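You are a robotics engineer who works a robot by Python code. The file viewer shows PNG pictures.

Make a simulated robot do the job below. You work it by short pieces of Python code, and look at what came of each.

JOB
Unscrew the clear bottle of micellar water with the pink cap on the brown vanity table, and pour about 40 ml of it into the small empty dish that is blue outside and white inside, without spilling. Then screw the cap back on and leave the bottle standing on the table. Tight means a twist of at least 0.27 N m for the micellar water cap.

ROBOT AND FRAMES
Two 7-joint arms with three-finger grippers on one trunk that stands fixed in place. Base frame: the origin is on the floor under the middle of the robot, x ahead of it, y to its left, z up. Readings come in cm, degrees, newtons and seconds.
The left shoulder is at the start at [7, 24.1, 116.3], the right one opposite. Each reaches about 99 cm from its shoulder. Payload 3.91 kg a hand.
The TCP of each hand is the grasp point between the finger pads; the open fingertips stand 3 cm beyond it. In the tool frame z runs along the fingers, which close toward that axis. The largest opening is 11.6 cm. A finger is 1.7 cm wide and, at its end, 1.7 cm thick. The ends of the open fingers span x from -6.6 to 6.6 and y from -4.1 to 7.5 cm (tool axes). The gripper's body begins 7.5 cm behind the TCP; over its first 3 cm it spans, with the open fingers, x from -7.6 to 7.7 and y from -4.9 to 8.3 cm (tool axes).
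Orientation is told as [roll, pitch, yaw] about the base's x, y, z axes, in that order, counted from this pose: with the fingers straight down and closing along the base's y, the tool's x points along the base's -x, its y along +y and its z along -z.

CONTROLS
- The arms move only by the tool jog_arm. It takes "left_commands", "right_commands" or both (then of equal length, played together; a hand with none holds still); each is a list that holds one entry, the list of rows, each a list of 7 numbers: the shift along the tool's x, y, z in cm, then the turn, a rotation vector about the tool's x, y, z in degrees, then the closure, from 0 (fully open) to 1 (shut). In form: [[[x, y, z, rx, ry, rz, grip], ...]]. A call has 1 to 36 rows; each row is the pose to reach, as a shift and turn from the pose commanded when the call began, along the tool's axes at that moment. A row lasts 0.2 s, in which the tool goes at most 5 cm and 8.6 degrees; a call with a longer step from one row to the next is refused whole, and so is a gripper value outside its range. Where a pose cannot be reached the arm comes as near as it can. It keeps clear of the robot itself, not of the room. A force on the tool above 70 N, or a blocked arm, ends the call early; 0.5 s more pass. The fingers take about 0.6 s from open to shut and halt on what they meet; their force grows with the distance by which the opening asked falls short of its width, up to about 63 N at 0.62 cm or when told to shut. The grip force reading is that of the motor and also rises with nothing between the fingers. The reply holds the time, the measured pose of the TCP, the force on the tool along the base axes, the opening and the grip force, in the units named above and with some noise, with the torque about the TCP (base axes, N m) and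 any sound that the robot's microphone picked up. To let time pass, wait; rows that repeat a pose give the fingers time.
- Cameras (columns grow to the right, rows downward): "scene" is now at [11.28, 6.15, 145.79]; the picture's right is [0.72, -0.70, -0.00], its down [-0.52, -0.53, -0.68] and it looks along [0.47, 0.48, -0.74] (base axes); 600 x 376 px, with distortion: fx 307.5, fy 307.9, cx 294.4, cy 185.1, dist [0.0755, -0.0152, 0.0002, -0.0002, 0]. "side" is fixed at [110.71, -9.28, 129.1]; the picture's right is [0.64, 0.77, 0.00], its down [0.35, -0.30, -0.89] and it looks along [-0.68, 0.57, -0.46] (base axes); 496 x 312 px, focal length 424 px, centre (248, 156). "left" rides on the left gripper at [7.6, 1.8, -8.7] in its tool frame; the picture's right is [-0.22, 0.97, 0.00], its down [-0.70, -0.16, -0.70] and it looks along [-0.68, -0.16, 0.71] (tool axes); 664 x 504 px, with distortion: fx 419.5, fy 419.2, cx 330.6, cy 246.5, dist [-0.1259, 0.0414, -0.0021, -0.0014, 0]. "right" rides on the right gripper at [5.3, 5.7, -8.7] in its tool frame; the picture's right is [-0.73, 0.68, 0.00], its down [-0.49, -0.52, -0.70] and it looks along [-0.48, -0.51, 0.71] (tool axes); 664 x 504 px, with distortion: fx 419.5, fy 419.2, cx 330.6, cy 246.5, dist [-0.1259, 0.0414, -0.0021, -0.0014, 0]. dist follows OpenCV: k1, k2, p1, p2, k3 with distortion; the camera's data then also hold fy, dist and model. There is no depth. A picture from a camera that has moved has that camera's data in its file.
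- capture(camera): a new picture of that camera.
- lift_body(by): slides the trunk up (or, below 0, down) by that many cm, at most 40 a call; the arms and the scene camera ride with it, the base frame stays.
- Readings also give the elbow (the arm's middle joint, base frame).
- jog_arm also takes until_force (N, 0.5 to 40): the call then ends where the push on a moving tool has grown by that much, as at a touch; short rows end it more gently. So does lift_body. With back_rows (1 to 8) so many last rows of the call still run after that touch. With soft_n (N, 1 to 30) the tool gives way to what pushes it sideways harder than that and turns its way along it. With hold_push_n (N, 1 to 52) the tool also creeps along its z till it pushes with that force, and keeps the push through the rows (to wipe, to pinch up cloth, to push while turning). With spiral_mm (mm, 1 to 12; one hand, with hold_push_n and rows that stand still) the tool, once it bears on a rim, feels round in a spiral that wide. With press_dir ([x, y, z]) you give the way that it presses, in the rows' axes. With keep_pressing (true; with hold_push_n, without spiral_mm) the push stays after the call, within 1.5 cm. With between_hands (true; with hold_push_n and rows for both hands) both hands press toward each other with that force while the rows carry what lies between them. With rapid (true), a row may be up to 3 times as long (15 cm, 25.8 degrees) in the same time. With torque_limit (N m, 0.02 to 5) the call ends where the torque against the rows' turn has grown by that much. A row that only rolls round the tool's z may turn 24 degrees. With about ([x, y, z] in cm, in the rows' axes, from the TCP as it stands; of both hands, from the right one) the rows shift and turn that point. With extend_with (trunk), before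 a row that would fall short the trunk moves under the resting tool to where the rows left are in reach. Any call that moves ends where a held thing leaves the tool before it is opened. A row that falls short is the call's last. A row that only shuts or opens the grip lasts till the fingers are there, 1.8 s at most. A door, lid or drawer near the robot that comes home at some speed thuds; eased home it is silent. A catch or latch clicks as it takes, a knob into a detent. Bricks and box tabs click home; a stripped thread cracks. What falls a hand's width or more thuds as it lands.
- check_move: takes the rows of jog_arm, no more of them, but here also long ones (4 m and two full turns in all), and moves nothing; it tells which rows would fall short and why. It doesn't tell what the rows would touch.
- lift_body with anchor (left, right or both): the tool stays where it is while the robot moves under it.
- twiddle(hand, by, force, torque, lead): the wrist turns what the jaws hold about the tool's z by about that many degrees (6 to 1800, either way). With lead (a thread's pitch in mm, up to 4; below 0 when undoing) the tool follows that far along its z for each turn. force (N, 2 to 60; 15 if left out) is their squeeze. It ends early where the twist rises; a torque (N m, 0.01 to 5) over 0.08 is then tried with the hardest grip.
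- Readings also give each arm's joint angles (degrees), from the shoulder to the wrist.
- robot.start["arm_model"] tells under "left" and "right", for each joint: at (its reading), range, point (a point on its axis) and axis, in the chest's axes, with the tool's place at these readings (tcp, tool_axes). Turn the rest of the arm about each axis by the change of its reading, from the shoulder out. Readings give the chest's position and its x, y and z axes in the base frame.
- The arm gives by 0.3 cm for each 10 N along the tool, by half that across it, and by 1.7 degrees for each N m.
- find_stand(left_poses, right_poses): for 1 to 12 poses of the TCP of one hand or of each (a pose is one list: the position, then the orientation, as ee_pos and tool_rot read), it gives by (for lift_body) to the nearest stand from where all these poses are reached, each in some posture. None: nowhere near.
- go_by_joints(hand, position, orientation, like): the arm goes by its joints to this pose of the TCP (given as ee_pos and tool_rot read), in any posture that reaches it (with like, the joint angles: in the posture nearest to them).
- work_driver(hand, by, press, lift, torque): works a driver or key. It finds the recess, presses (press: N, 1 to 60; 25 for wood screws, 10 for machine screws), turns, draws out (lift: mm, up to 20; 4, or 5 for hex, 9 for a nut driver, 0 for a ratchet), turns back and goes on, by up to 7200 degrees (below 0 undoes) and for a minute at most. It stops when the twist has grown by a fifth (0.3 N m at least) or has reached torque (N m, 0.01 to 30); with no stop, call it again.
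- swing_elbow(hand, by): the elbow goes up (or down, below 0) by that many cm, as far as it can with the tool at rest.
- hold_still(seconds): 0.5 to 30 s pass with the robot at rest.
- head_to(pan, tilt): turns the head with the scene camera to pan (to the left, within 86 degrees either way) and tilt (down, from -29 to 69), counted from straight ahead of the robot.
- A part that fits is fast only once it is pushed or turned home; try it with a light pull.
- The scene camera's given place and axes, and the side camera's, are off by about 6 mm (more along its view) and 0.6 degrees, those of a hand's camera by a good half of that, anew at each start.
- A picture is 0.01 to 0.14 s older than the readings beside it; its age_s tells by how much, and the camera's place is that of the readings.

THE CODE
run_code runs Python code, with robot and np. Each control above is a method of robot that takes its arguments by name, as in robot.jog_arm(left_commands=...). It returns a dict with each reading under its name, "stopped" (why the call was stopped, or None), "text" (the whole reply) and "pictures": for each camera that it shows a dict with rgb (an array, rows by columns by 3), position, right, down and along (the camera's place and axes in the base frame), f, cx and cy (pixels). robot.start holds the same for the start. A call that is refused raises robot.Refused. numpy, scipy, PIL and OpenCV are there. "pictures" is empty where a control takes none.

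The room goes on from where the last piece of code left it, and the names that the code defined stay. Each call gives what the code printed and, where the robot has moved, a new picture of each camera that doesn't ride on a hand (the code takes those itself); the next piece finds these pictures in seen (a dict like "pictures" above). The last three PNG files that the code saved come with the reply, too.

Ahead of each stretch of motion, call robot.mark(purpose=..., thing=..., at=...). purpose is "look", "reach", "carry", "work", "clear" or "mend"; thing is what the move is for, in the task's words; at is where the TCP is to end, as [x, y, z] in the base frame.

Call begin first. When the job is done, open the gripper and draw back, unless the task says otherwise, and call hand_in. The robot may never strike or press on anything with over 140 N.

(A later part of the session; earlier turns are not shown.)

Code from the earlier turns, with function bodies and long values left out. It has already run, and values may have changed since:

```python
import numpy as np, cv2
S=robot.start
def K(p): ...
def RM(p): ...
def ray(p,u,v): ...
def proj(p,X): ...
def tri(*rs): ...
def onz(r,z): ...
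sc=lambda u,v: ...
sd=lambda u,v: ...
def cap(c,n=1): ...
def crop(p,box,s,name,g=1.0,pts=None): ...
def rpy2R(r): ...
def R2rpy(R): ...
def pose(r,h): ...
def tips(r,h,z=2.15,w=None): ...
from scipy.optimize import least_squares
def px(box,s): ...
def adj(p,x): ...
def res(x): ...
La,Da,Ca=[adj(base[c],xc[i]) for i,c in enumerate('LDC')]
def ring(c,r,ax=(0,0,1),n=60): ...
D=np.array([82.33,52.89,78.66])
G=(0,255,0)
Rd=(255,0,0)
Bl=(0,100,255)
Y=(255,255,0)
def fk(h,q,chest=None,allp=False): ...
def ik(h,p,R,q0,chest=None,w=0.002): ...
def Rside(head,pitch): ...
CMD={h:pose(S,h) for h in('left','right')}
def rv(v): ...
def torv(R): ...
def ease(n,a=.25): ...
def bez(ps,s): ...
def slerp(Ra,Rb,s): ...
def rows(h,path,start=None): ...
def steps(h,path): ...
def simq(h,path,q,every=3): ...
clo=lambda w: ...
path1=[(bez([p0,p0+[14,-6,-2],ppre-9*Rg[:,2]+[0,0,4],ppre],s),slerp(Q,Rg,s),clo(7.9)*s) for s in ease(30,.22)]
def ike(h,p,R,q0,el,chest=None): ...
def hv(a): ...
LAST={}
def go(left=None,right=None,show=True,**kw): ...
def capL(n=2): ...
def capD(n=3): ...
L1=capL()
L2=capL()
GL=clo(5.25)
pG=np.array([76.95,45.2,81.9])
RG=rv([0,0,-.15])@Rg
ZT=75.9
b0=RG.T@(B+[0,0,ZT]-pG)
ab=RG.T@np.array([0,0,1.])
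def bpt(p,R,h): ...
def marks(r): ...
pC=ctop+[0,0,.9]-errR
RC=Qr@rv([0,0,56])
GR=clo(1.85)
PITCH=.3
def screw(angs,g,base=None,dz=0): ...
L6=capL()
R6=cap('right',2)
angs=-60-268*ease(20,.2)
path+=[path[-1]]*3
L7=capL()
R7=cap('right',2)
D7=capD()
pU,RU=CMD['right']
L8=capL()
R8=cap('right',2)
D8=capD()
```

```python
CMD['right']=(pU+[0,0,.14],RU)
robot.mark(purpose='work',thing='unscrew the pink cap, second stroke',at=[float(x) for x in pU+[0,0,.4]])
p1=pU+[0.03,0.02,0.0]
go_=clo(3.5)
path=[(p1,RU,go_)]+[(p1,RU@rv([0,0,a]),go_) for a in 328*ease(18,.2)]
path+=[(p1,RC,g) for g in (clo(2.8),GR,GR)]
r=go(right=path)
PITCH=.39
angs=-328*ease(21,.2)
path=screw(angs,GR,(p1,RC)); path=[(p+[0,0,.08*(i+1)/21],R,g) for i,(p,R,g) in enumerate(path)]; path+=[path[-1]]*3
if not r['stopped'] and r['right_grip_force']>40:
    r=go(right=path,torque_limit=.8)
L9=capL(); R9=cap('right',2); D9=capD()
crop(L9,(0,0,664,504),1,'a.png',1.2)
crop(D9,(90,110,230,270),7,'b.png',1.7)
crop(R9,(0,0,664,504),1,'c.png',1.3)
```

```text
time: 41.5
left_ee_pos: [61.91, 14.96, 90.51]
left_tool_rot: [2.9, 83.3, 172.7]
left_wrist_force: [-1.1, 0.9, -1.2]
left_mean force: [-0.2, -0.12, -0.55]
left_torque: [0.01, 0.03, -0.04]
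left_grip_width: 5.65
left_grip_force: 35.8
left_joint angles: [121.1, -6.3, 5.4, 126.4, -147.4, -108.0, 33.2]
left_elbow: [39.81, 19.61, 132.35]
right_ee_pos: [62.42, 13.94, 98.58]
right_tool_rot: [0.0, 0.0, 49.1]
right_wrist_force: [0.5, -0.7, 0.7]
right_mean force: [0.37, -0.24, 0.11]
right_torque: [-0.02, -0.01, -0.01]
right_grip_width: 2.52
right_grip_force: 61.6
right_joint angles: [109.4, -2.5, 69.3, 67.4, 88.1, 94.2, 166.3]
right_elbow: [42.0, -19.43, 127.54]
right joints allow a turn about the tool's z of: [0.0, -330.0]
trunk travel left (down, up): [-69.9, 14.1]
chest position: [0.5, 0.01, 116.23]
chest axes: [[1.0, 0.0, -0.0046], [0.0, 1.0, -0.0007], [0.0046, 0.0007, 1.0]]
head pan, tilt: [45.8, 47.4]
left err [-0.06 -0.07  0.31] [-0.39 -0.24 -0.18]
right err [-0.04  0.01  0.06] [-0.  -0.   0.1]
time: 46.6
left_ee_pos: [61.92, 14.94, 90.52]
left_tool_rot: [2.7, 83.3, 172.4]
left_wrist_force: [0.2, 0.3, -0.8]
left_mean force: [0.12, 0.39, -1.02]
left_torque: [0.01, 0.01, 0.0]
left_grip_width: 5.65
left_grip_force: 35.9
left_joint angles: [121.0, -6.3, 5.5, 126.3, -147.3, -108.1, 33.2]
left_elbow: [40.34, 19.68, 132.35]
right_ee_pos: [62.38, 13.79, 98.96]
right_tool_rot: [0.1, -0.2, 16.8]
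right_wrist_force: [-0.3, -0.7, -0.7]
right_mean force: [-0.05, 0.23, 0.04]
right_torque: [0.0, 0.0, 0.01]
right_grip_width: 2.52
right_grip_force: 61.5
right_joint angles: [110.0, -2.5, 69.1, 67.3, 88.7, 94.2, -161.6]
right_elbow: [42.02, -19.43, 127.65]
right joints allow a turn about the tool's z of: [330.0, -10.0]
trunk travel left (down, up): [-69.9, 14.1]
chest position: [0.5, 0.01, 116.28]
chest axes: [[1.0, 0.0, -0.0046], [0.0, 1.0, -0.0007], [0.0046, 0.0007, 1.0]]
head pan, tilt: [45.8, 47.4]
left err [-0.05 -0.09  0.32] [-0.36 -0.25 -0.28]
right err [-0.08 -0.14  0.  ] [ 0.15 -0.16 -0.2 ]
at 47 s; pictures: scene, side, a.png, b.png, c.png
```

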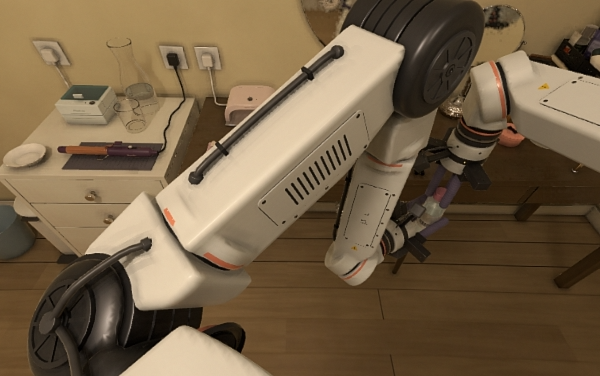

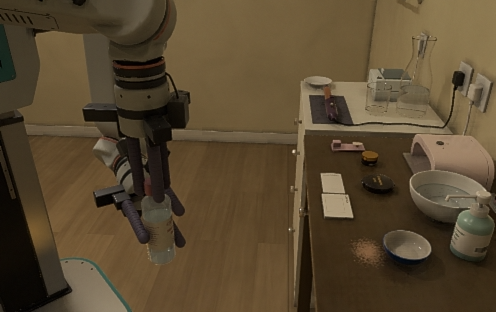

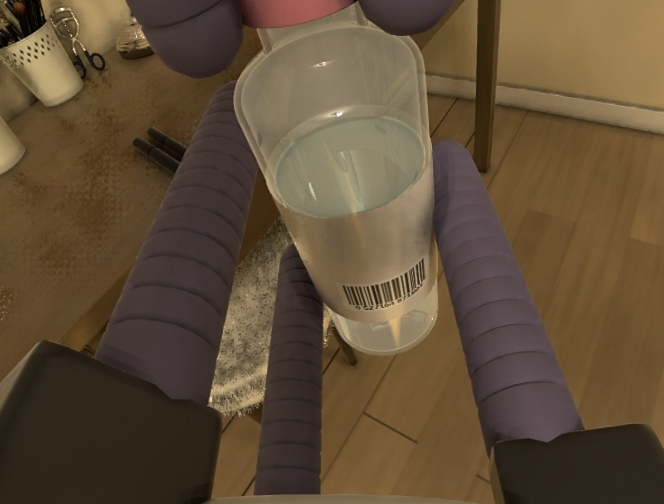

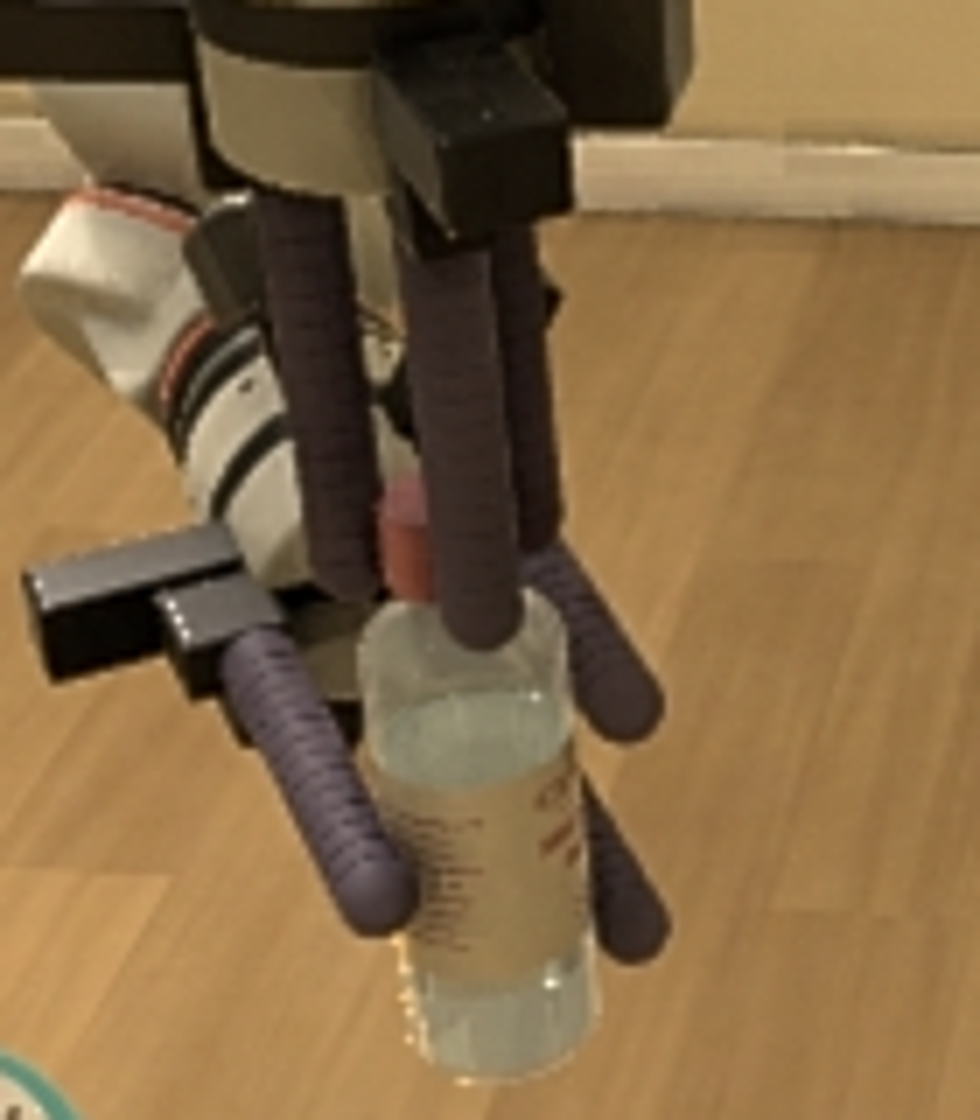

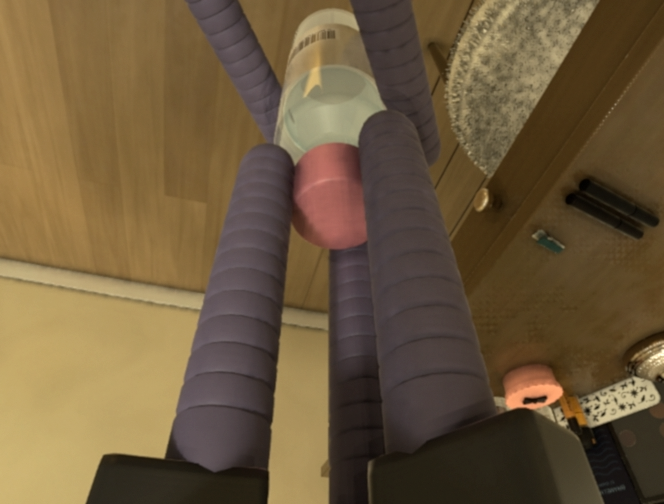

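```python
pU,RU=CMD['right']; rOff=r; cmdH=CMD['left']
robot.mark(purpose='work',thing='lift the pink cap off',at=[float(x) for x in pU+[0,0,4.5]])
r=go(right=[(pU+[0,0,z],RU,GR) for z in (.1,.25,.45,.7,1.0,1.4,1.9,2.4,2.9,3.4,3.9,4.3,4.5)],until_force=5)
L10=capL(); R10=cap('right',3); D10=capD(4); r10=r
crop(L10,(0,0,664,504),2,'a.png',1.2)
crop(D10,(110,150,210,270),9,'b.png',1.7)
crop(R10,(230,0,430,260),4,'c.png',1.3)
```

```text
time: 49.6
left_ee_pos: [61.92, 14.94, 90.52]
left_tool_rot: [2.7, 83.3, 172.4]
left_wrist_force: [0.3, -0.5, -1.4]
left_torque: [-0.02, 0.04, -0.03]
left_grip_width: 5.65
left_grip_force: 35.7
left_joint angles: [121.0, -6.3, 5.5, 126.3, -147.3, -108.1, 33.2]
left_elbow: [40.34, 19.68, 132.35]
right_ee_pos: [62.43, 13.84, 103.44]
right_tool_rot: [0.1, -0.2, 16.8]
right_wrist_force: [-0.1, -0.1, 0.1]
right_torque: [0.02, -0.04, 0.0]
right_grip_width: 2.52
right_grip_force: 61.7
right_joint angles: [113.5, -2.6, 70.2, 65.9, 89.8, 98.4, -164.6]
right_elbow: [41.16, -19.39, 129.97]
right joints allow a turn about the tool's z of: [340.0, 0.0]
trunk travel left (down, up): [-69.9, 14.1]
chest position: [0.49, 0.01, 116.28]
chest axes: [[1.0, 0.0, -0.0046], [0.0, 1.0, -0.0007], [0.0046, 0.0007, 1.0]]
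head pan, tilt: [45.8, 47.4]
left err [-0.05 -0.09  0.32] [-0.36 -0.25 -0.28]
right err [-0.03 -0.09 -0.02] [ 0.15 -0.16 -0.2 ]
at 50 s; pictures: scene, side, a.png, b.png, c.png
```

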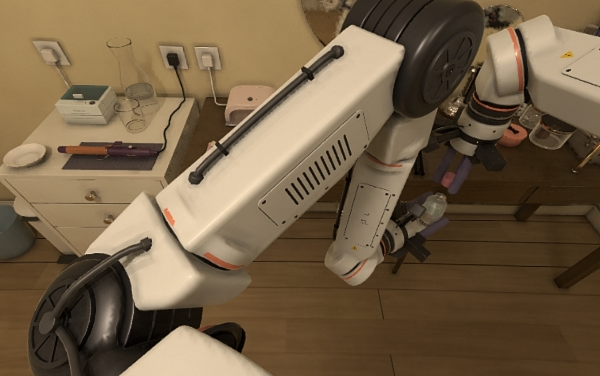

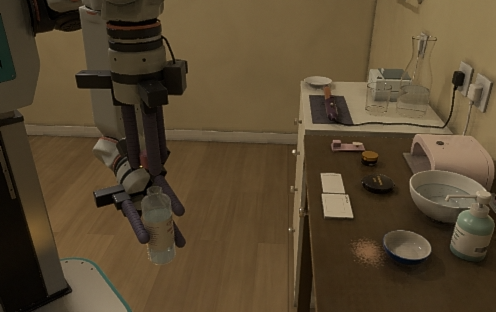

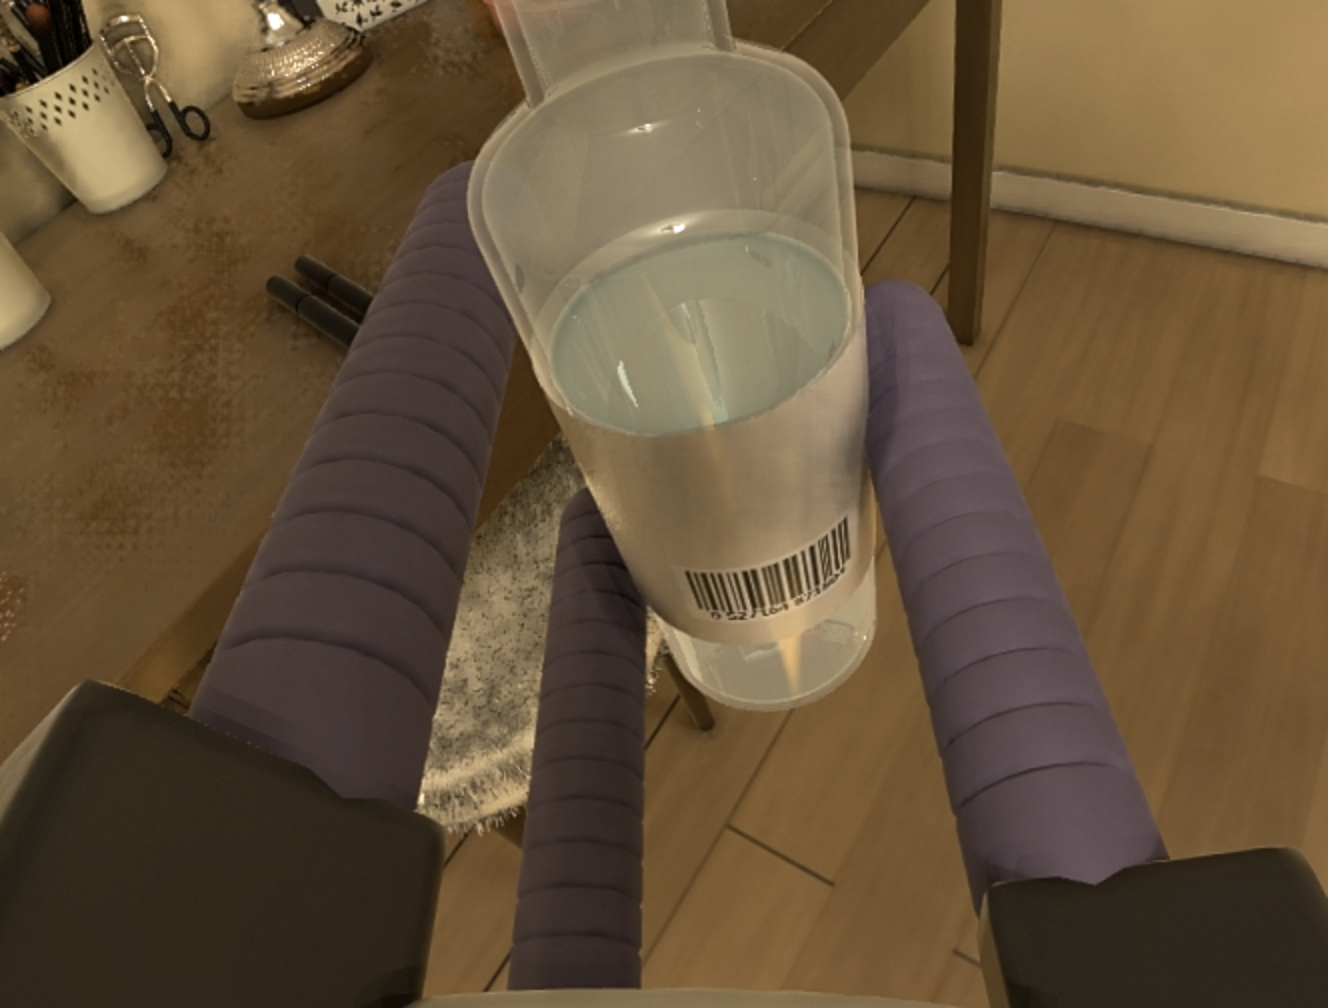

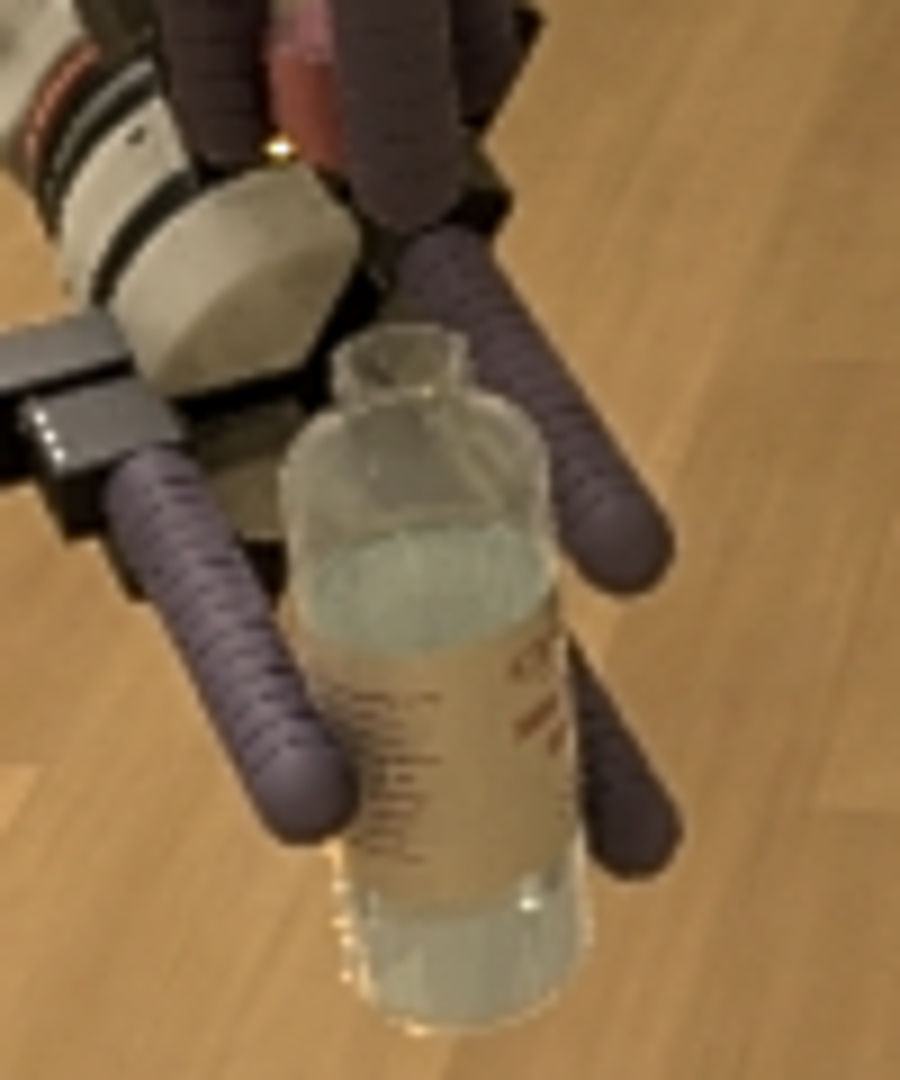

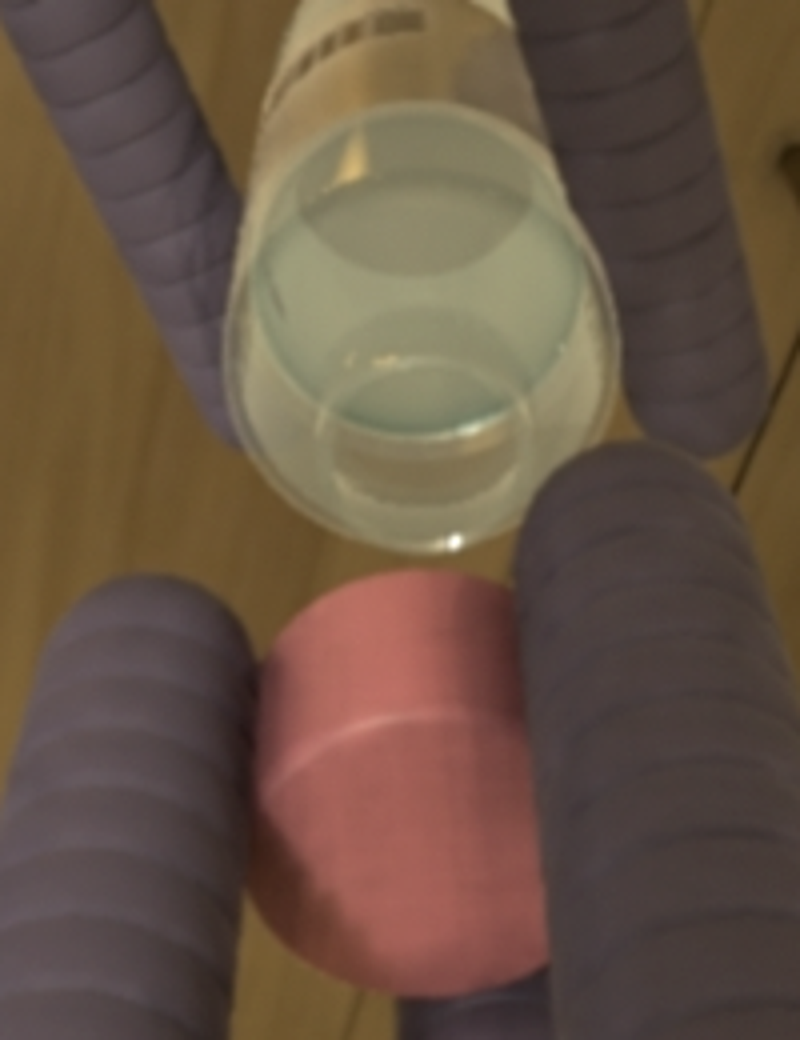

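```python
# left camera in the tool frame
def camtool(p,r,h):
    pp_,R=pose(r,h); q=dict(p); q['position']=R.T@(p['position']-pp_)
    for k in('right','down','along'): q[k]=R.T@p[k]
    return q
cts=[camtool(La,S,'left'),camtool(L10,r10,'left'),camtool(L9,rOff,'left')]
for c in cts: print(c['position'],c['right'],c['along'])
LT=dict(cts[0]); 
def wt(p): return LT|{'rgb':p['rgb']}
def tipsT(w):
    a=w/2+.85; return np.array([(0,a,2.15),(a*.866,-a/2,2.15),(-a*.866,-a/2,2.15)])
print(proj(LT,tipsT(7.93))*2)
def bring(h,r_,n=80): return ring(b0+ab*h,r_,ab,n)
pts=[(bring(0,2.0),Rd),(bring(9.8,2.08),Rd),(bring(7.7,1.95),Bl),(bring(7.85,2.09),G),(bring(11.1,1.08),Y),(bring(12.7,1.08),Y),(tipsT(5.65),Y)]
crop(wt(L10),(220,0,450,240),5,'a.png',1.3,pts)
crop(wt(L10),(260,180,450,370),5,'b.png',1.3,pts)
```

```text
[ 7.85  1.78 -8.68] [-0.22  0.97 -0.  ] [-0.68 -0.16  0.71]
[ 7.87  1.96 -8.68] [-0.22  0.97  0.  ] [-0.68 -0.16  0.71]
[ 7.87  1.97 -8.68] [-0.22  0.97  0.  ] [-0.68 -0.16  0.71]
[[967.7  323.68]
 [416.64 167.19]
 [591.02 566.64]]
at 50 s; pictures: a.png, b.png
```

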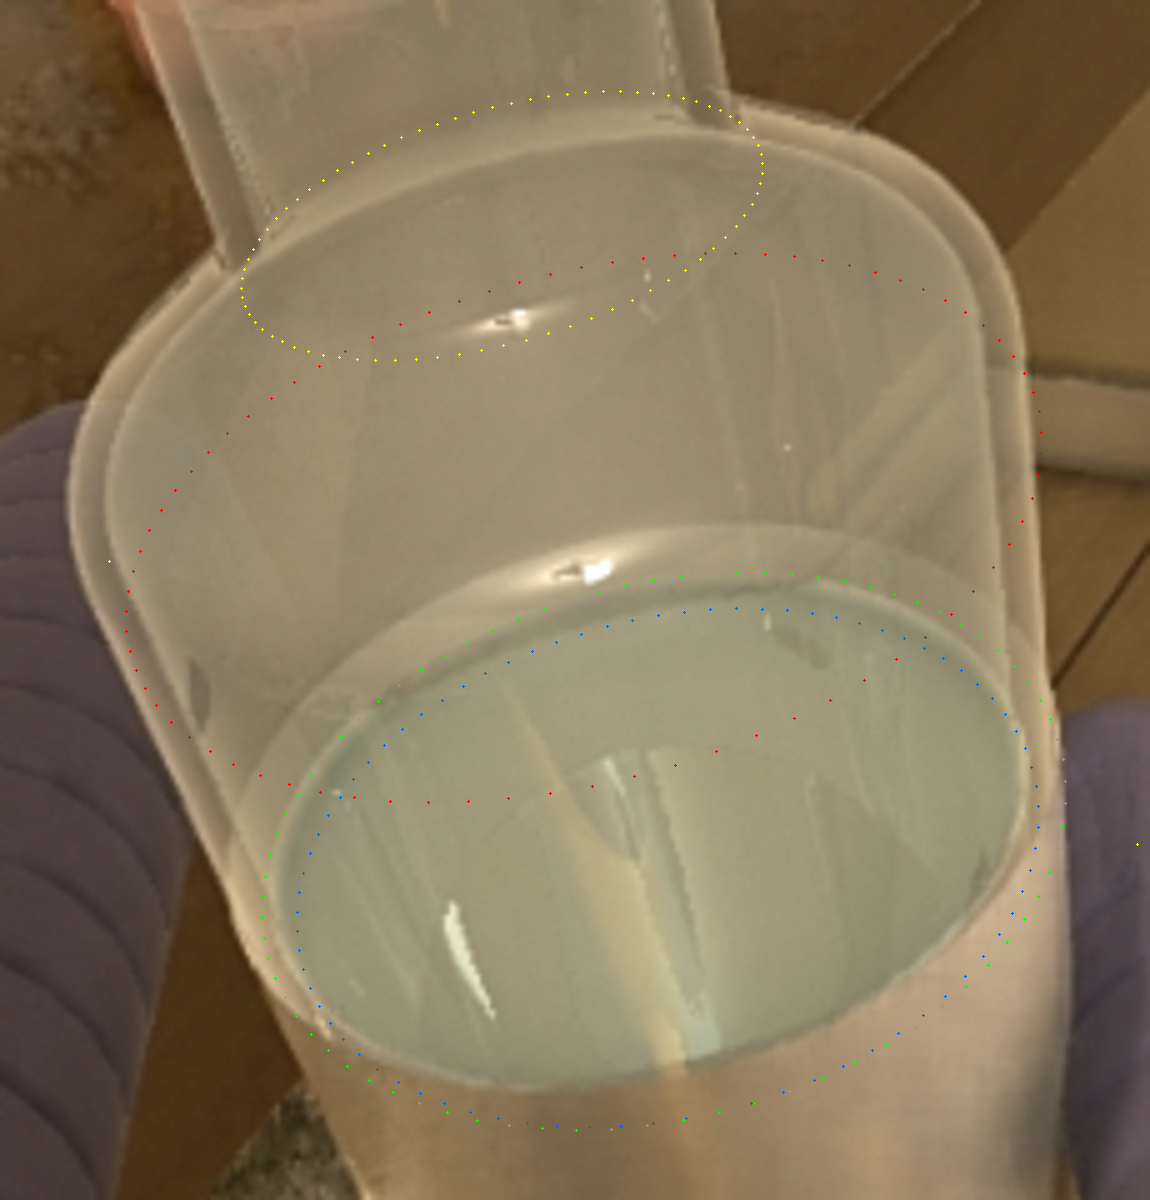

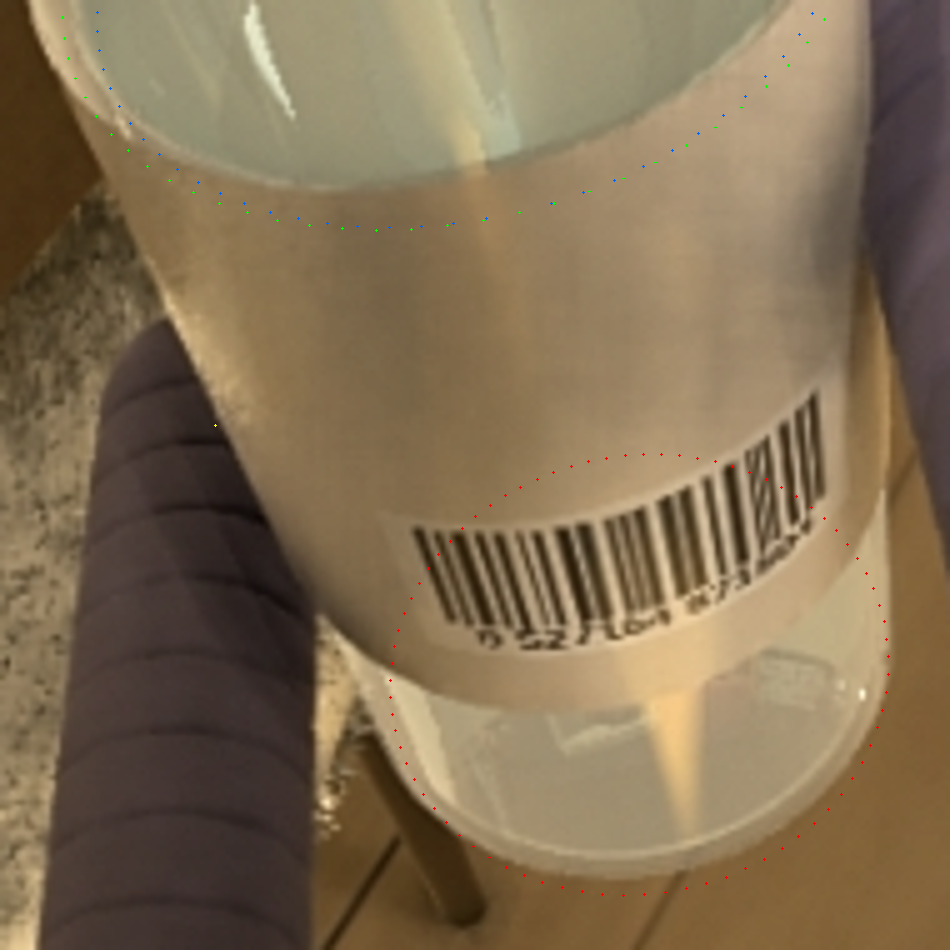

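```python
from scipy.ndimage import map_coordinates,gaussian_filter
def snap(p,u,v,d=(1,0),w=2.5):
    d=np.array(d,float);d/=np.linalg.norm(d); t=np.arange(-w,w+.01,.1); n=np.array([-d[1],d[0]]); prof=0
    im=p['rgb'].astype(float)
    for o in(-1,0,1):
        prof=prof+np.array([map_coordinates(im[...,c],[v+t*d[1]+o*n[1],u+t*d[0]+o*n[0]],order=3,mode='nearest') for c in range(3)])
    g=np.linalg.norm(np.gradient(prof,axis=1),axis=0); k=g.argmax(); return u+t[k]*d[0],v+t[k]*d[1]
def ldist(o,d,c,a): n=np.cross(d,a); return abs((c-o)@n)/np.linalg.norm(n)
f1=px((270,0),6); f2=px((0,0),2)
s1=[snap(L1,*f1(*x),(1,-.25)) for x in[(250,605),(290,740),(335,880),(780,540),(792,670),(803,790)]]
s2=[snap(L2,*f2(*x),(1,-.25)) for x in[(580,455),(595,487),(878,380),(880,430),(882,520)]]
rs=[ray(L1,*x) for x in s1]+[ray(L2,*x) for x in s2]
so=least_squares(lambda x:[ldist(o,d,np.array([x[0],x[1],80]),np.array([0,0,1.]))-x[2] for o,d in rs[:6]]+[ldist(o,d,np.array([x[0]+x[3]*.707,x[1]-x[3]*.707,80]),np.array([0,0,1.]))-x[2] for o,d in rs[6:]],[78.1,45,2.1,0]); print('label radius',so.x.round(3).tolist(),so.fun)
# profile from the close picture, tool frame
fa=px((220,0),5); fb=px((260,180),5); W=wt(L10)
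outer=[fa(*x) for x in[(110,645),(190,825),(1031,430),(1045,620)]]+[fb(*x) for x in[(345,655),(889,560)]]
label=[fb(*x) for x in[(110,190),(200,375),(290,560),(870,60)]]
labtop=[fa(*x) for x in[(420,612),(560,545),(720,523),(880,548),(420,1072),(530,1091),(700,1067),(850,1008),(970,922),(300,700)]]
inner=[fa(*x) for x in[(150,640),(232,820),(990,450),(1003,620)]]
liq=[fa(*x) for x in[(277,900),(320,770),(450,668),(600,610),(760,588),(900,615),(1000,695),(1027,780)]]
neck=[fa(*x) for x in[(135,50),(215,245),(716,20),(730,85)]]; necki=[fa(*x) for x in[(183,10),(268,215),(662,20),(680,95)]]
bot=[fb(*x) for x in[(500,852),(620,879),(750,848),(850,765)]]; boti=[fb(*x) for x in[(500,830),(620,857),(750,825),(840,745)]]
RO=so.x[2]
def unpack(x):
    a=ab+np.array([0,x[2],x[3]]);a/=np.linalg.norm(a); return b0+np.array([0,x[0],x[1]]),a
def rdist(uv,c,a,h):
    o,d=ray(W,*uv); cc=c+a*h; X=o+d*((cc-o)@a)/(d@a); return np.linalg.norm(X-cc)
def res(x):
    c,a=unpack(x); ro,ri,hl,hq,rn,rni,hb,hbi=x[4:]
    L=lambda ps,r_:[ldist(*ray(W,*uv),c,a)-r_ for uv in ps]
    return np.r_[L(outer,ro),L(label,RO),[rdist(u,c,a,hl)-RO for u in labtop],L(inner,ri),[rdist(u,c,a,hq)-ri for u in liq],L(neck,rn),L(necki,rni),[rdist(u,c,a,hb)-ro+.05 for u in bot],[rdist(u,c,a,hbi)-ri+.05 for u in boti]]
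sf=least_squares(res,[0,0,0,0,2.08,1.95,8,7.7,1.05,.85,0,.2]); print(sf.x.round(3).tolist(),np.abs(sf.fun).max()); cF,aF=unpack(sf.x); print(cF,aF.round(4).tolist(),ab.round(4).tolist())
```

```text
label radius [78.101, 44.838, 2.112, 0.076] [ 0.    0.01 -0.01  0.02  0.   -0.02 -0.    0.   -0.    0.   -0.  ]
[-0.008, -0.041, -0.005, 0.003, 2.075, 1.929, 8.191, 7.883, 1.063, 0.851, 0.437, 0.474] 0.06269873381759594
[-5.87  0.92  1.39] [0.9928, -0.0047, -0.1194] [0.9925, 0.0, -0.1219]
at 50 s; pictures: none, as the robot has not moved
```

```python
RI=1.93; HQ0=7.883; HB=.35
p,R=pose(r10,'left'); cW=p+R@cF; aW=R@aF
def honaxis(o,d,c,a):
    A=np.array([a,-d]).T; s=np.linalg.lstsq(A,o-c,rcond=None)[0]; return s[0]
print('mouth h',honaxis(*ray(D10,*px((110,150),9)(402,353)),cW,aW),honaxis(*ray(R10,*px((230,0),4)(425,455)),cW,aW))
HT=12.8
prof_h=[HB,10.05,10.35,10.65,10.9,11.1,11.2,HT]; prof_r=[RI,RI,1.88,1.7,1.42,1.05,.87,.87]
pts=[(ring(cF+aF*h,r_,aF,120),Bl) for h,r_ in zip(prof_h[1:-1],prof_r[1:-1])]
crop(W,(220,0,450,240),4,'a.png',1.3,pts)
hh=np.linspace(HB,HT,600); rr=np.interp(hh,prof_h,prof_r)
def vol(th,head=0):
    t=np.radians(th); zl=HT*np.cos(t)-.87*np.sin(t)+head   # level over the base centre
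    s=np.clip((zl-hh*np.cos(t))/np.sin(t)/rr,-1,1); A=rr**2*(np.pi/2+np.arcsin(s)+s*np.sqrt(1-s*s)); return np.trapezoid(A,hh) if hasattr(np,'trapezoid') else np.trapz(A,hh)
V0=np.pi*RI**2*(HQ0-HB); print('V0',V0)
for th in range(72,90): print(th,round(V0-vol(th),1),round(V0-vol(th,.1),1),round(V0-vol(th,.2),1))
# point model of the left hand and bottle
def box(c,ax,hs,n=4):
    g=np.stack(np.meshgrid(*[np.linspace(-h,h,n) for h in hs]),-1).reshape(-1,3); return np.array(c)+g@np.array(ax)
parts={}
for i,an in enumerate((90,-30,210)):
    e=hv(an); n_=hv(an+90); Rf=3.68
    parts['finger%d'%i]=np.vstack([ring(e*Rf+[0,0,z],.85,n=16) for z in np.arange(-7.5,2.2,.6)]+[ring(e*Rf+[0,0,2.75],.6,n=12),[e*Rf+[0,0,3]]])
    parts['rail%d'%i]=np.vstack([box(e*Rf+[0,0,-8.5],[e,n_,[0,0,1]],[1.65,1.2,1]),box(e*5+[0,0,-10.8],[e,n_,[0,0,1]],[3.3,1.3,2])])
parts['body']=np.vstack([ring([0,0,z],3.7 if z>-17 else 5.5,n=24) for z in np.arange(-28,-7.4,1.)])
parts['cam']=box([8.2,2,-9.5],np.eye(3),[2.6,2.6,2.6])
parts['bottle']=np.vstack([ring(cF+aF*h,np.interp(h,prof_h,prof_r)+.18,aF,24) for h in np.linspace(.15,HT,30)])
def cyl(X,c,r_,zt,r0=None):
    rho=np.hypot(X[:,0]-c[0],X[:,1]-c[1]); dr=rho-r_; dz=X[:,2]-zt
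    return np.where((dr>0)&(dz>0),np.hypot(dr,dz),np.maximum(dr,dz))
def table(X):
    dv=(111-X[:,0]-X[:,1])*.707; dz=X[:,2]-ZT; return np.where((dv>0)&(dz>0),np.hypot(dv,dz),np.maximum(dv,dz))
obst={'table':table,'dish':lambda X:cyl(X,D,4.2,78.7),'bowl':lambda X:cyl(X,(80.1,71.1),7.6,82.4),'pump':lambda X:cyl(X,(89.1,63.2),3.2,88.8),'spout':lambda X:np.linalg.norm(X-[84.8,59,87.6],axis=1)-.7,'compact':lambda X:cyl(X,(64.7,69.3),3.9,78),'card':lambda X:cyl(X,(63.6,56),5.4,76.5)}
def clear(p,R,n=3):
    o=[]
    for k,X in parts.items():
        Xw=p+X@R.T
        for m,f in obst.items(): o.append((round(float(f(Xw).min()),1),k,m))
    return sorted(o)[:n]
print('grasp',clear(pG,RG))
TH=-30; tdir=hv(TH); PSI=28
Rup=Rside(TH+90-PSI,7); a0=Rup@aF; Rup=rv(np.degrees(np.cross(a0,[0,0,1])))@Rup
lipT=cF+aF*HT+1.0*(Rup.T@tdir)
def pourpose(th,zl,back=1.1):
    R=rv(hv(TH+90)*th)@Rup; lip=np.array([D[0],D[1],zl])-back*tdir; return lip-R@lipT,R
for th,zl in[(30,91),(45,88),(60,85),(70,83),(74,82.2),(78,81.7),(82,81.2),(86,81)]: print(th,zl,pourpose(th,zl)[0],clear(*pourpose(th,zl),4))
```

```text
mouth h 12.289934578697572 12.395552130179711
V0 88.15205847486142
72 -15.7 -18.1 -20.4
73 -13.6 -16.2 -18.6
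74 -11.2 -14.0 -16.6
75 -8.6 -11.5 -14.3
76 -5.5 -8.7 -11.7
77 -1.9 -5.4 -8.7
78 2.2 -1.6 -5.2
79 6.6 2.7 -1.2
80 11.3 7.3 3.3
81 16.2 12.1 8.0
82 21.2 17.0 12.9
83 26.3 22.1 17.9
84 31.4 27.2 23.0
85 36.5 32.3 28.1
86 41.6 37.5 33.2
87 46.6 42.6 38.4
88 51.6 47.6 43.4
89 56.4 52.5 48.4
grasp [(0.1, 'bottle', 'table'), (1.7, 'finger2', 'table'), (1.7, 'rail2', 'table')]
30 91 [76.77 55.89 86.16] [(2.4, 'bottle', 'dish'), (3.6, 'bottle', 'table'), (4.3, 'bottle', 'spout'), (4.3, 'finger0', 'dish')]
45 88 [75.83 56.43 84.68] [(2.0, 'finger0', 'dish'), (2.4, 'bottle', 'table'), (3.3, 'bottle', 'dish'), (4.1, 'finger2', 'bowl')]
60 85 [75.28 56.75 83.42] [(1.4, 'finger0', 'dish'), (1.8, 'bottle', 'table'), (2.8, 'bottle', 'dish'), (2.9, 'finger0', 'table')]
70 83 [75.13 56.84 82.65] [(1.7, 'bottle', 'table'), (1.9, 'bottle', 'dish'), (1.9, 'finger0', 'table'), (2.0, 'finger0', 'dish')]
74 82.2 [75.12 56.84 82.35] [(1.4, 'bottle', 'dish'), (1.5, 'finger0', 'table'), (1.7, 'bottle', 'table'), (2.3, 'bottle', 'card')]
78 81.7 [75.15 56.83 82.34] [(1.2, 'bottle', 'dish'), (1.4, 'finger0', 'table'), (2.1, 'bottle', 'table'), (2.5, 'bottle', 'card')]
82 81.2 [75.2  56.8  82.33] [(0.9, 'bottle', 'dish'), (1.4, 'finger0', 'table'), (2.4, 'bottle', 'table'), (2.7, 'bottle', 'card')]
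86 81 [75.28 56.75 82.62] [(1.0, 'bottle', 'dish'), (1.7, 'finger0', 'table'), (2.9, 'finger0', 'dish'), (3.1, 'bottle', 'table')]
at 50 s; pictures: a.png
```

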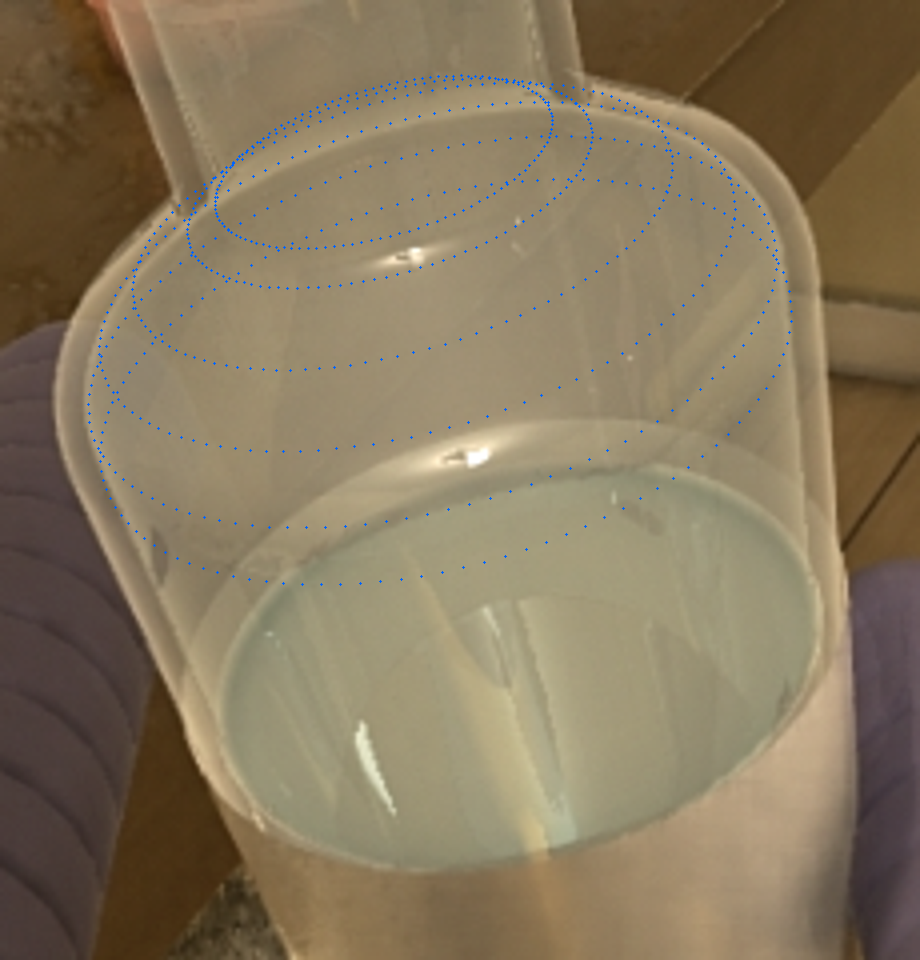

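```python
HT=12.5; prof_h=[HB,9.95,10.25,10.55,10.8,10.95,11.05,HT]
hh=np.linspace(HB,HT,600); rr=np.interp(hh,prof_h,prof_r)
parts['bottle']=np.vstack([ring(cF+aF*h,np.interp(h,prof_h,prof_r)+.18,aF,24) for h in np.linspace(.15,HT,30)])
lipT=cF+aF*HT+1.0*(Rup.T@tdir)
errL=np.array([-.03,-.1,.3])
zlip=lambda th:float(np.interp(th,[60,70,74,78,82,86,90],[85,83,82.2,81.7,81.3,81.1,81]))
def pcmd(th):
    p,R=pourpose(th,zlip(th)); return (p-errL,R,GL)
pA,RA,_=pcmd(72); p0,Q=CMD['left']
def smooth(x): x=np.clip(x,0,1); return x*x*(3-2*x)
def carrypose(s):
    th=72*smooth((s-.25)/.75*.85)/smooth(.85)
    R=rv(hv(TH+90)*th)@slerp(Q,Rup,smooth(s/.9))
    return (bez([p0,p0+[-1,18,-1],pA+[-4,-7,6],pA],s),R,GL)
Qh,ph=Q,p0
pathP=[carrypose(s) for s in ease(36,.28)]
print(steps('left',pathP))
for i in range(0,36,3): print(i,pathP[i][0],round(np.degrees(np.arccos((pathP[i][1]@aF)[2]))),clear(pathP[i][0]+errL,pathP[i][1],2))
q=simq('left',pathP+[pcmd(88)],r['left_joint angles'],6)
print(robot.check_move(left_commands=rows('left',pathP[1:]+[pcmd(88)]))['text'])
print([(th,round(V0-vol(th),1)) for th in range(76,90)])
```

```text
(np.float64(2.0145506840004765), np.float64(5.43125744230422))
0 [61.97 15.05 90.2 ] 0 [(23.5, 'finger2', 'table'), (24.0, 'bottle', 'table')]
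3 [61.92 16.04 90.14] 0 [(22.9, 'finger2', 'table'), (23.4, 'bottle', 'table')]
6 [61.95 19.57 89.94] 0 [(20.6, 'finger2', 'table'), (21.0, 'bottle', 'table')]
9 [62.53 25.19 89.6 ] 0 [(16.7, 'finger2', 'table'), (16.8, 'bottle', 'table')]
12 [63.77 31.04 89.15] 1 [(12.3, 'bottle', 'table'), (12.7, 'finger2', 'table')]
15 [65.49 36.58 88.59] 8 [(8.3, 'bottle', 'table'), (9.6, 'finger2', 'table')]
18 [67.52 41.73 87.85] 19 [(5.7, 'bottle', 'table'), (8.3, 'finger2', 'table')]
21 [69.69 46.41 86.9 ] 34 [(4.6, 'bottle', 'table'), (6.0, 'bottle', 'card')]
24 [71.84 50.54 85.68] 49 [(3.8, 'bottle', 'table'), (3.9, 'bottle', 'card')]
27 [73.77 53.97 84.19] 62 [(2.6, 'finger0', 'dish'), (2.8, 'bottle', 'card')]
30 [74.96 56.04 82.89] 69 [(1.8, 'finger0', 'dish'), (2.2, 'bottle', 'table')]
33 [75.37 56.75 82.33] 72 [(1.7, 'bottle', 'dish'), (1.8, 'finger0', 'dish')]
0 [62.  15.  90.2] [ 120.   -7.    5.  125. -148. -107.   33.] 0.0 [ 40.  20. 132.]
6 [61.9 19.6 89.9] [ 120.   -4.    0.  126. -151. -108.   36.] 0.0 [ 41.  22. 132.]
12 [63.8 31.  89.2] [ 119.    2.   -9.  122. -153. -104.   38.] 0.0 [ 41.  26. 131.]
18 [67.5 41.7 87.9] [ 119.   -6.  -18.  114. -151.  -70.   23.] 0.0 [ 41.  21. 132.]
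24 [71.8 50.5 85.7] [ 107.  -19.  -37.   96. -140.  -29.  -10.] 0.0 [ 42.  14. 124.]
30 [75.  56.  82.9] [  85.  -22.  -64.   78. -136.    1.  -26.] 0.0 [ 42.  13. 112.]
36 [75.6 56.7 82.6] [  76.  -22.  -79.   68. -149.   21.  -29.] 0.0 [ 41.  13. 107.]
every row is in reach
[(76, np.float64(-2.7)), (77, np.float64(0.9)), (78, np.float64(4.9)), (79, np.float64(9.3)), (80, np.float64(13.8)), (81, np.float64(18.5)), (82, np.float64(23.3)), (83, np.float64(28.2)), (84, np.float64(33.1)), (85, np.float64(37.9)), (86, np.float64(42.8)), (87, np.float64(47.6)), (88, np.float64(52.3)), (89, np.float64(56.9))]
at 50 s; pictures: scene, side
```

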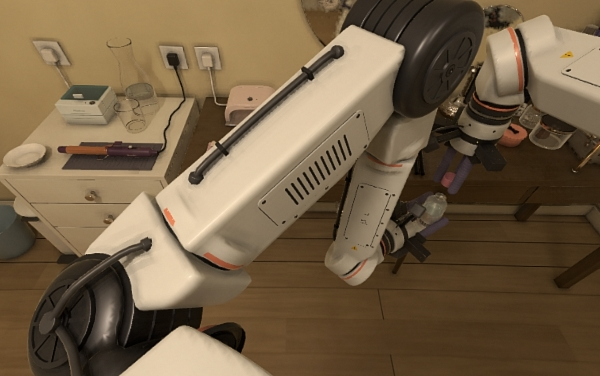

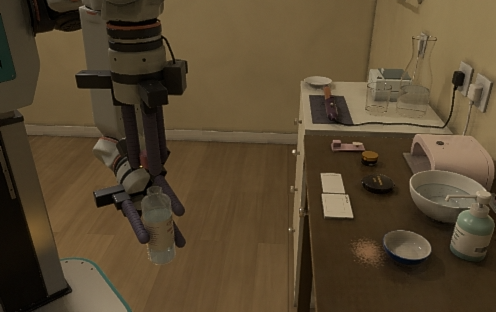

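```python
def jac(h,q):
    P_,R_=fk(h,q); J=np.zeros((6,7))
    for i in range(7):
        d=np.zeros(7);d[i]=.01; P2,R2=fk(h,q+d); J[:,i]=np.r_[P2-P_,torv(R2@R_.T)]/.01
    return P_,R_,J
def track(h,path,q):
    q=np.array(q,float); out=[]
    for p_,R_,g in path:
        for k in range(2):
            P1,R1,J=jac(h,q); q=q+np.linalg.pinv(J)@np.r_[p_-P1,torv(R_@R1.T)]
        out.append(q.copy())
    return np.array(out)
print('check on first move',track('left',path1,S['left_joint angles'])[-1].round())
def setup(th_,psi):
    global TH,tdir,PSI,Rup,lipT
    TH=th_;tdir=hv(TH);PSI=psi; Rup=Rside(TH+90-PSI,7); Rup=rv(np.degrees(np.cross(Rup@aF,[0,0,1])))@Rup; lipT=cF+aF*HT+1.0*(Rup.T@tdir)
def mk(t0,y0,y1):
    pA=pcmd(72)[0]
    def f(s):
        th=72*smooth((s-t0)/(1-t0)*.85)/smooth(.85)
        y=smooth((s-y0)/(y1-y0)); Ry=slerp(Qh,Rup,y); ax=(Ry@Rup.T)@hv(TH+90)
        return (bez([ph,ph+[-1,18,-1],pA+[-4,-7,6],pA],s),rv(ax*th)@Ry,GL)
    return f
for th_,psi in[(-30,28),(-30,18),(-38,18),(-22,18),(-15,18)]:
    setup(th_,psi)
    for t0,y0,y1 in[(.25,0,.9),(.1,.2,1),(.5,0,.6)]:
        f=mk(t0,y0,y1); pth=[f(s) for s in ease(24,.28)]+[pcmd(80),pcmd(88)]
        qs=track('left',pth,r['left_joint angles']); cl=min(min(clear(p_+errL,R_,1)) for p_,R_,g in pth[12:])
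        print(th_,psi,(t0,y0,y1),qs[-1].round(),fk('left',qs[-1],allp=True)[2][3].round(),'q5min',qs[:,4].min().round(),cl,clear(pth[-2][0]+errL,pth[-2][1],3))
```

```text
check on first move [  38.  -48. -116.   96.  -33.   -6.  -19.]
-30 28 (0.25, 0, 0.9) [  70.  -23.  -89.   68. -133.   25.  -41.] [ 40.  13. 104.] q5min -153.0 (1.1, 'bottle', 'dish') [(1.1, 'bottle', 'dish'), (1.5, 'finger0', 'table'), (2.4, 'bottle', 'table')]
-30 28 (0.1, 0.2, 1) [  78.  -22.  -74.   68. -159.   20.  -22.] [ 42.  13. 108.] q5min -163.0 (1.1, 'bottle', 'dish') [(1.1, 'bottle', 'dish'), (1.5, 'finger0', 'table'), (2.4, 'bottle', 'table')]
-30 28 (0.5, 0, 0.6) [ 100.   -5.  -29.   69.  -65.  -34. -125.] [ 44.  23. 120.] q5min -150.0 (1.1, 'bottle', 'dish') [(1.1, 'bottle', 'dish'), (1.5, 'finger0', 'table'), (2.4, 'bottle', 'table')]
-30 18 (0.25, 0, 0.9) [  98.   -3.  -24.   67.  -77.  -48. -108.] [ 44.  24. 118.] q5min -152.0 (1.1, 'bottle', 'dish') [(1.1, 'bottle', 'dish'), (1.4, 'rail0', 'table'), (1.6, 'finger0', 'table')]
-30 18 (0.1, 0.2, 1) [  93.  -11.  -39.   67.  -64.  -38. -113.] [ 44.  19. 115.] q5min -161.0 (1.1, 'bottle', 'dish') [(1.1, 'bottle', 'dish'), (1.4, 'rail0', 'table'), (1.6, 'finger0', 'table')]
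-30 18 (0.5, 0, 0.6) [ 101.    6.  -10.   67.  -87.  -59. -106.] [ 44.  29. 120.] q5min -149.0 (1.1, 'bottle', 'dish') [(1.1, 'bottle', 'dish'), (1.4, 'rail0', 'table'), (1.6, 'finger0', 'table')]
-38 18 (0.25, 0, 0.9) [ 91. -13. -45.  72. -83. -28. -98.] [ 44.  18. 114.] q5min -153.0 (1.1, 'bottle', 'dish') [(1.1, 'bottle', 'dish'), (1.4, 'rail0', 'table'), (1.6, 'finger0', 'table')]
-38 18 (0.1, 0.2, 1) [  85.  -18.  -57.   72.  -73.  -19. -102.] [ 43.  15. 111.] q5min -162.0 (1.1, 'bottle', 'dish') [(1.1, 'bottle', 'dish'), (1.4, 'rail0', 'table'), (1.6, 'finger0', 'table')]
-38 18 (0.5, 0, 0.6) [ 97.  -5. -30.  72. -93. -40. -97.] [ 44.  23. 118.] q5min -149.0 (1.1, 'bottle', 'dish') [(1.1, 'bottle', 'dish'), (1.4, 'rail0', 'table'), (1.6, 'finger0', 'table')]
-22 18 (0.25, 0, 0.9) [  98.    4.  -11.   61.  -72.  -64. -111.] [ 44.  27. 118.] q5min -151.0 (1.1, 'bottle', 'dish') [(1.1, 'bottle', 'dish'), (1.4, 'rail0', 'table'), (1.6, 'finger0', 'table')]
-22 18 (0.1, 0.2, 1) [  95.   -6.  -28.   61.  -57.  -53. -117.] [ 44.  22. 116.] q5min -161.0 (1.1, 'bottle', 'dish') [(1.1, 'bottle', 'dish'), (1.4, 'rail0', 'table'), (1.6, 'finger0', 'table')]
-22 18 (0.5, 0, 0.6) [  99.   13.    4.   61.  -83.  -75. -109.] [ 43.  32. 119.] q5min -149.0 (1.1, 'bottle', 'dish') [(1.1, 'bottle', 'dish'), (1.4, 'rail0', 'table'), (1.6, 'finger0', 'table')]
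-15 18 (0.25, 0, 0.9) [  96.    7.   -2.   54.  -67.  -77. -113.] [ 44.  29. 117.] q5min -151.0 (1.1, 'bottle', 'dish') [(1.1, 'bottle', 'dish'), (1.4, 'rail0', 'table'), (1.6, 'finger0', 'table')]
-15 18 (0.1, 0.2, 1) [  94.   -2.  -21.   54.  -51.  -65. -119.] [ 44.  24. 116.] q5min -161.0 (1.1, 'bottle', 'dish') [(1.1, 'bottle', 'dish'), (1.4, 'rail0', 'table'), (1.6, 'finger0', 'table')]
-15 18 (0.5, 0, 0.6) [  95.   16.   13.   54.  -79.  -86. -110.] [ 43.  33. 116.] q5min -149.0 (1.1, 'bottle', 'dish') [(1.1, 'bottle', 'dish'), (1.4, 'rail0', 'table'), (1.6, 'finger0', 'table')]
at 50 s; pictures: none, as the robot has not moved
```

```python
setup(-22,20); fC=mk(.42,0,.68)
pathP=[fC(s) for s in ease(36,.3)]
st=steps('left',pathP); print(st)
cl=min(min(clear(p_+errL,R_,1)) for p_,R_,g in pathP); print(cl)
qs=track('left',pathP+[pcmd(80),pcmd(88)],r['left_joint angles']); print(qs[-1].round())
ck=robot.check_move(left_commands=rows('left',pathP[1:]+[pcmd(88)]))['text']; print(ck)
def tilt(r): return float(np.degrees(np.arccos((pose(r,'left')[1]@aF)[2])))
def lipW(r): p,R=pose(r,'left'); return p+R@lipT
def look(tag=''):
    global Lx,Dx
    r=LAST['r']; Lx=capL(3); Dx=capD(4); print('tilt',round(tilt(r),2),'lip',lipW(r))
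    l=lipW(r); crop(Dx,(345,195,445,280),11,'b.png',1.7,[(np.array([l,[l[0],l[1],76.3]]),Rd)])
    crop(Lx,(0,0,664,504),2,'a.png',1.3)
if st[1]<8.5 and cl[0]>.9 and 'every row' in ck:
    robot.mark(purpose='carry',thing='open bottle of micellar water, to the blue dish',at=[float(x) for x in pathP[-1][0]])
    r=go(left=pathP); look()
```

```text
(np.float64(2.0214316787007514), np.float64(6.679008881768649))
(1.7, 'bottle', 'dish')
[ 100.   12.    1.   62.  -81.  -71. -111.]
every row is in reach
time: 57.2
left_ee_pos: [75.07, 55.41, 82.38]
left_tool_rot: [-67.9, 15.6, 164.4]
left_wrist_force: [-0.3, 0.1, -0.7]
left_torque: [0.0, 0.01, -0.02]
left_grip_width: 5.65
left_grip_force: 35.9
left_joint angles: [103.7, 11.4, -1.8, 70.1, -89.5, -64.5, -90.0]
left_elbow: [42.86, 31.48, 121.73]
right_ee_pos: [62.32, 13.9, 103.38]
right_tool_rot: [0.1, -0.2, 16.8]
right_wrist_force: [-0.4, 0.7, 0.3]
right_torque: [-0.02, -0.01, 0.02]
right_grip_width: 2.52
right_grip_force: 61.5
right_joint angles: [113.6, -2.5, 70.3, 66.2, 89.8, 98.3, -164.4]
right_elbow: [41.22, -19.42, 129.87]
left joints allow a turn about the tool's z of: [80.0, -260.0]
trunk travel left (down, up): [-69.9, 14.1]
chest position: [0.52, 0.15, 116.29]
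chest axes: [[1.0, 0.0, -0.0052], [0.0, 1.0, -0.0016], [0.0052, 0.0016, 1.0]]
head pan, tilt: [45.8, 47.4]
left err [ 0.18 -0.24  0.12] [-0.29 -0.24 -0.24]
right err [-0.14 -0.03 -0.08] [ 0.15 -0.16 -0.2 ]
tilt 71.67 lip [81.51 53.14 82.46]
at 57 s; pictures: scene, side, b.png, a.png
```

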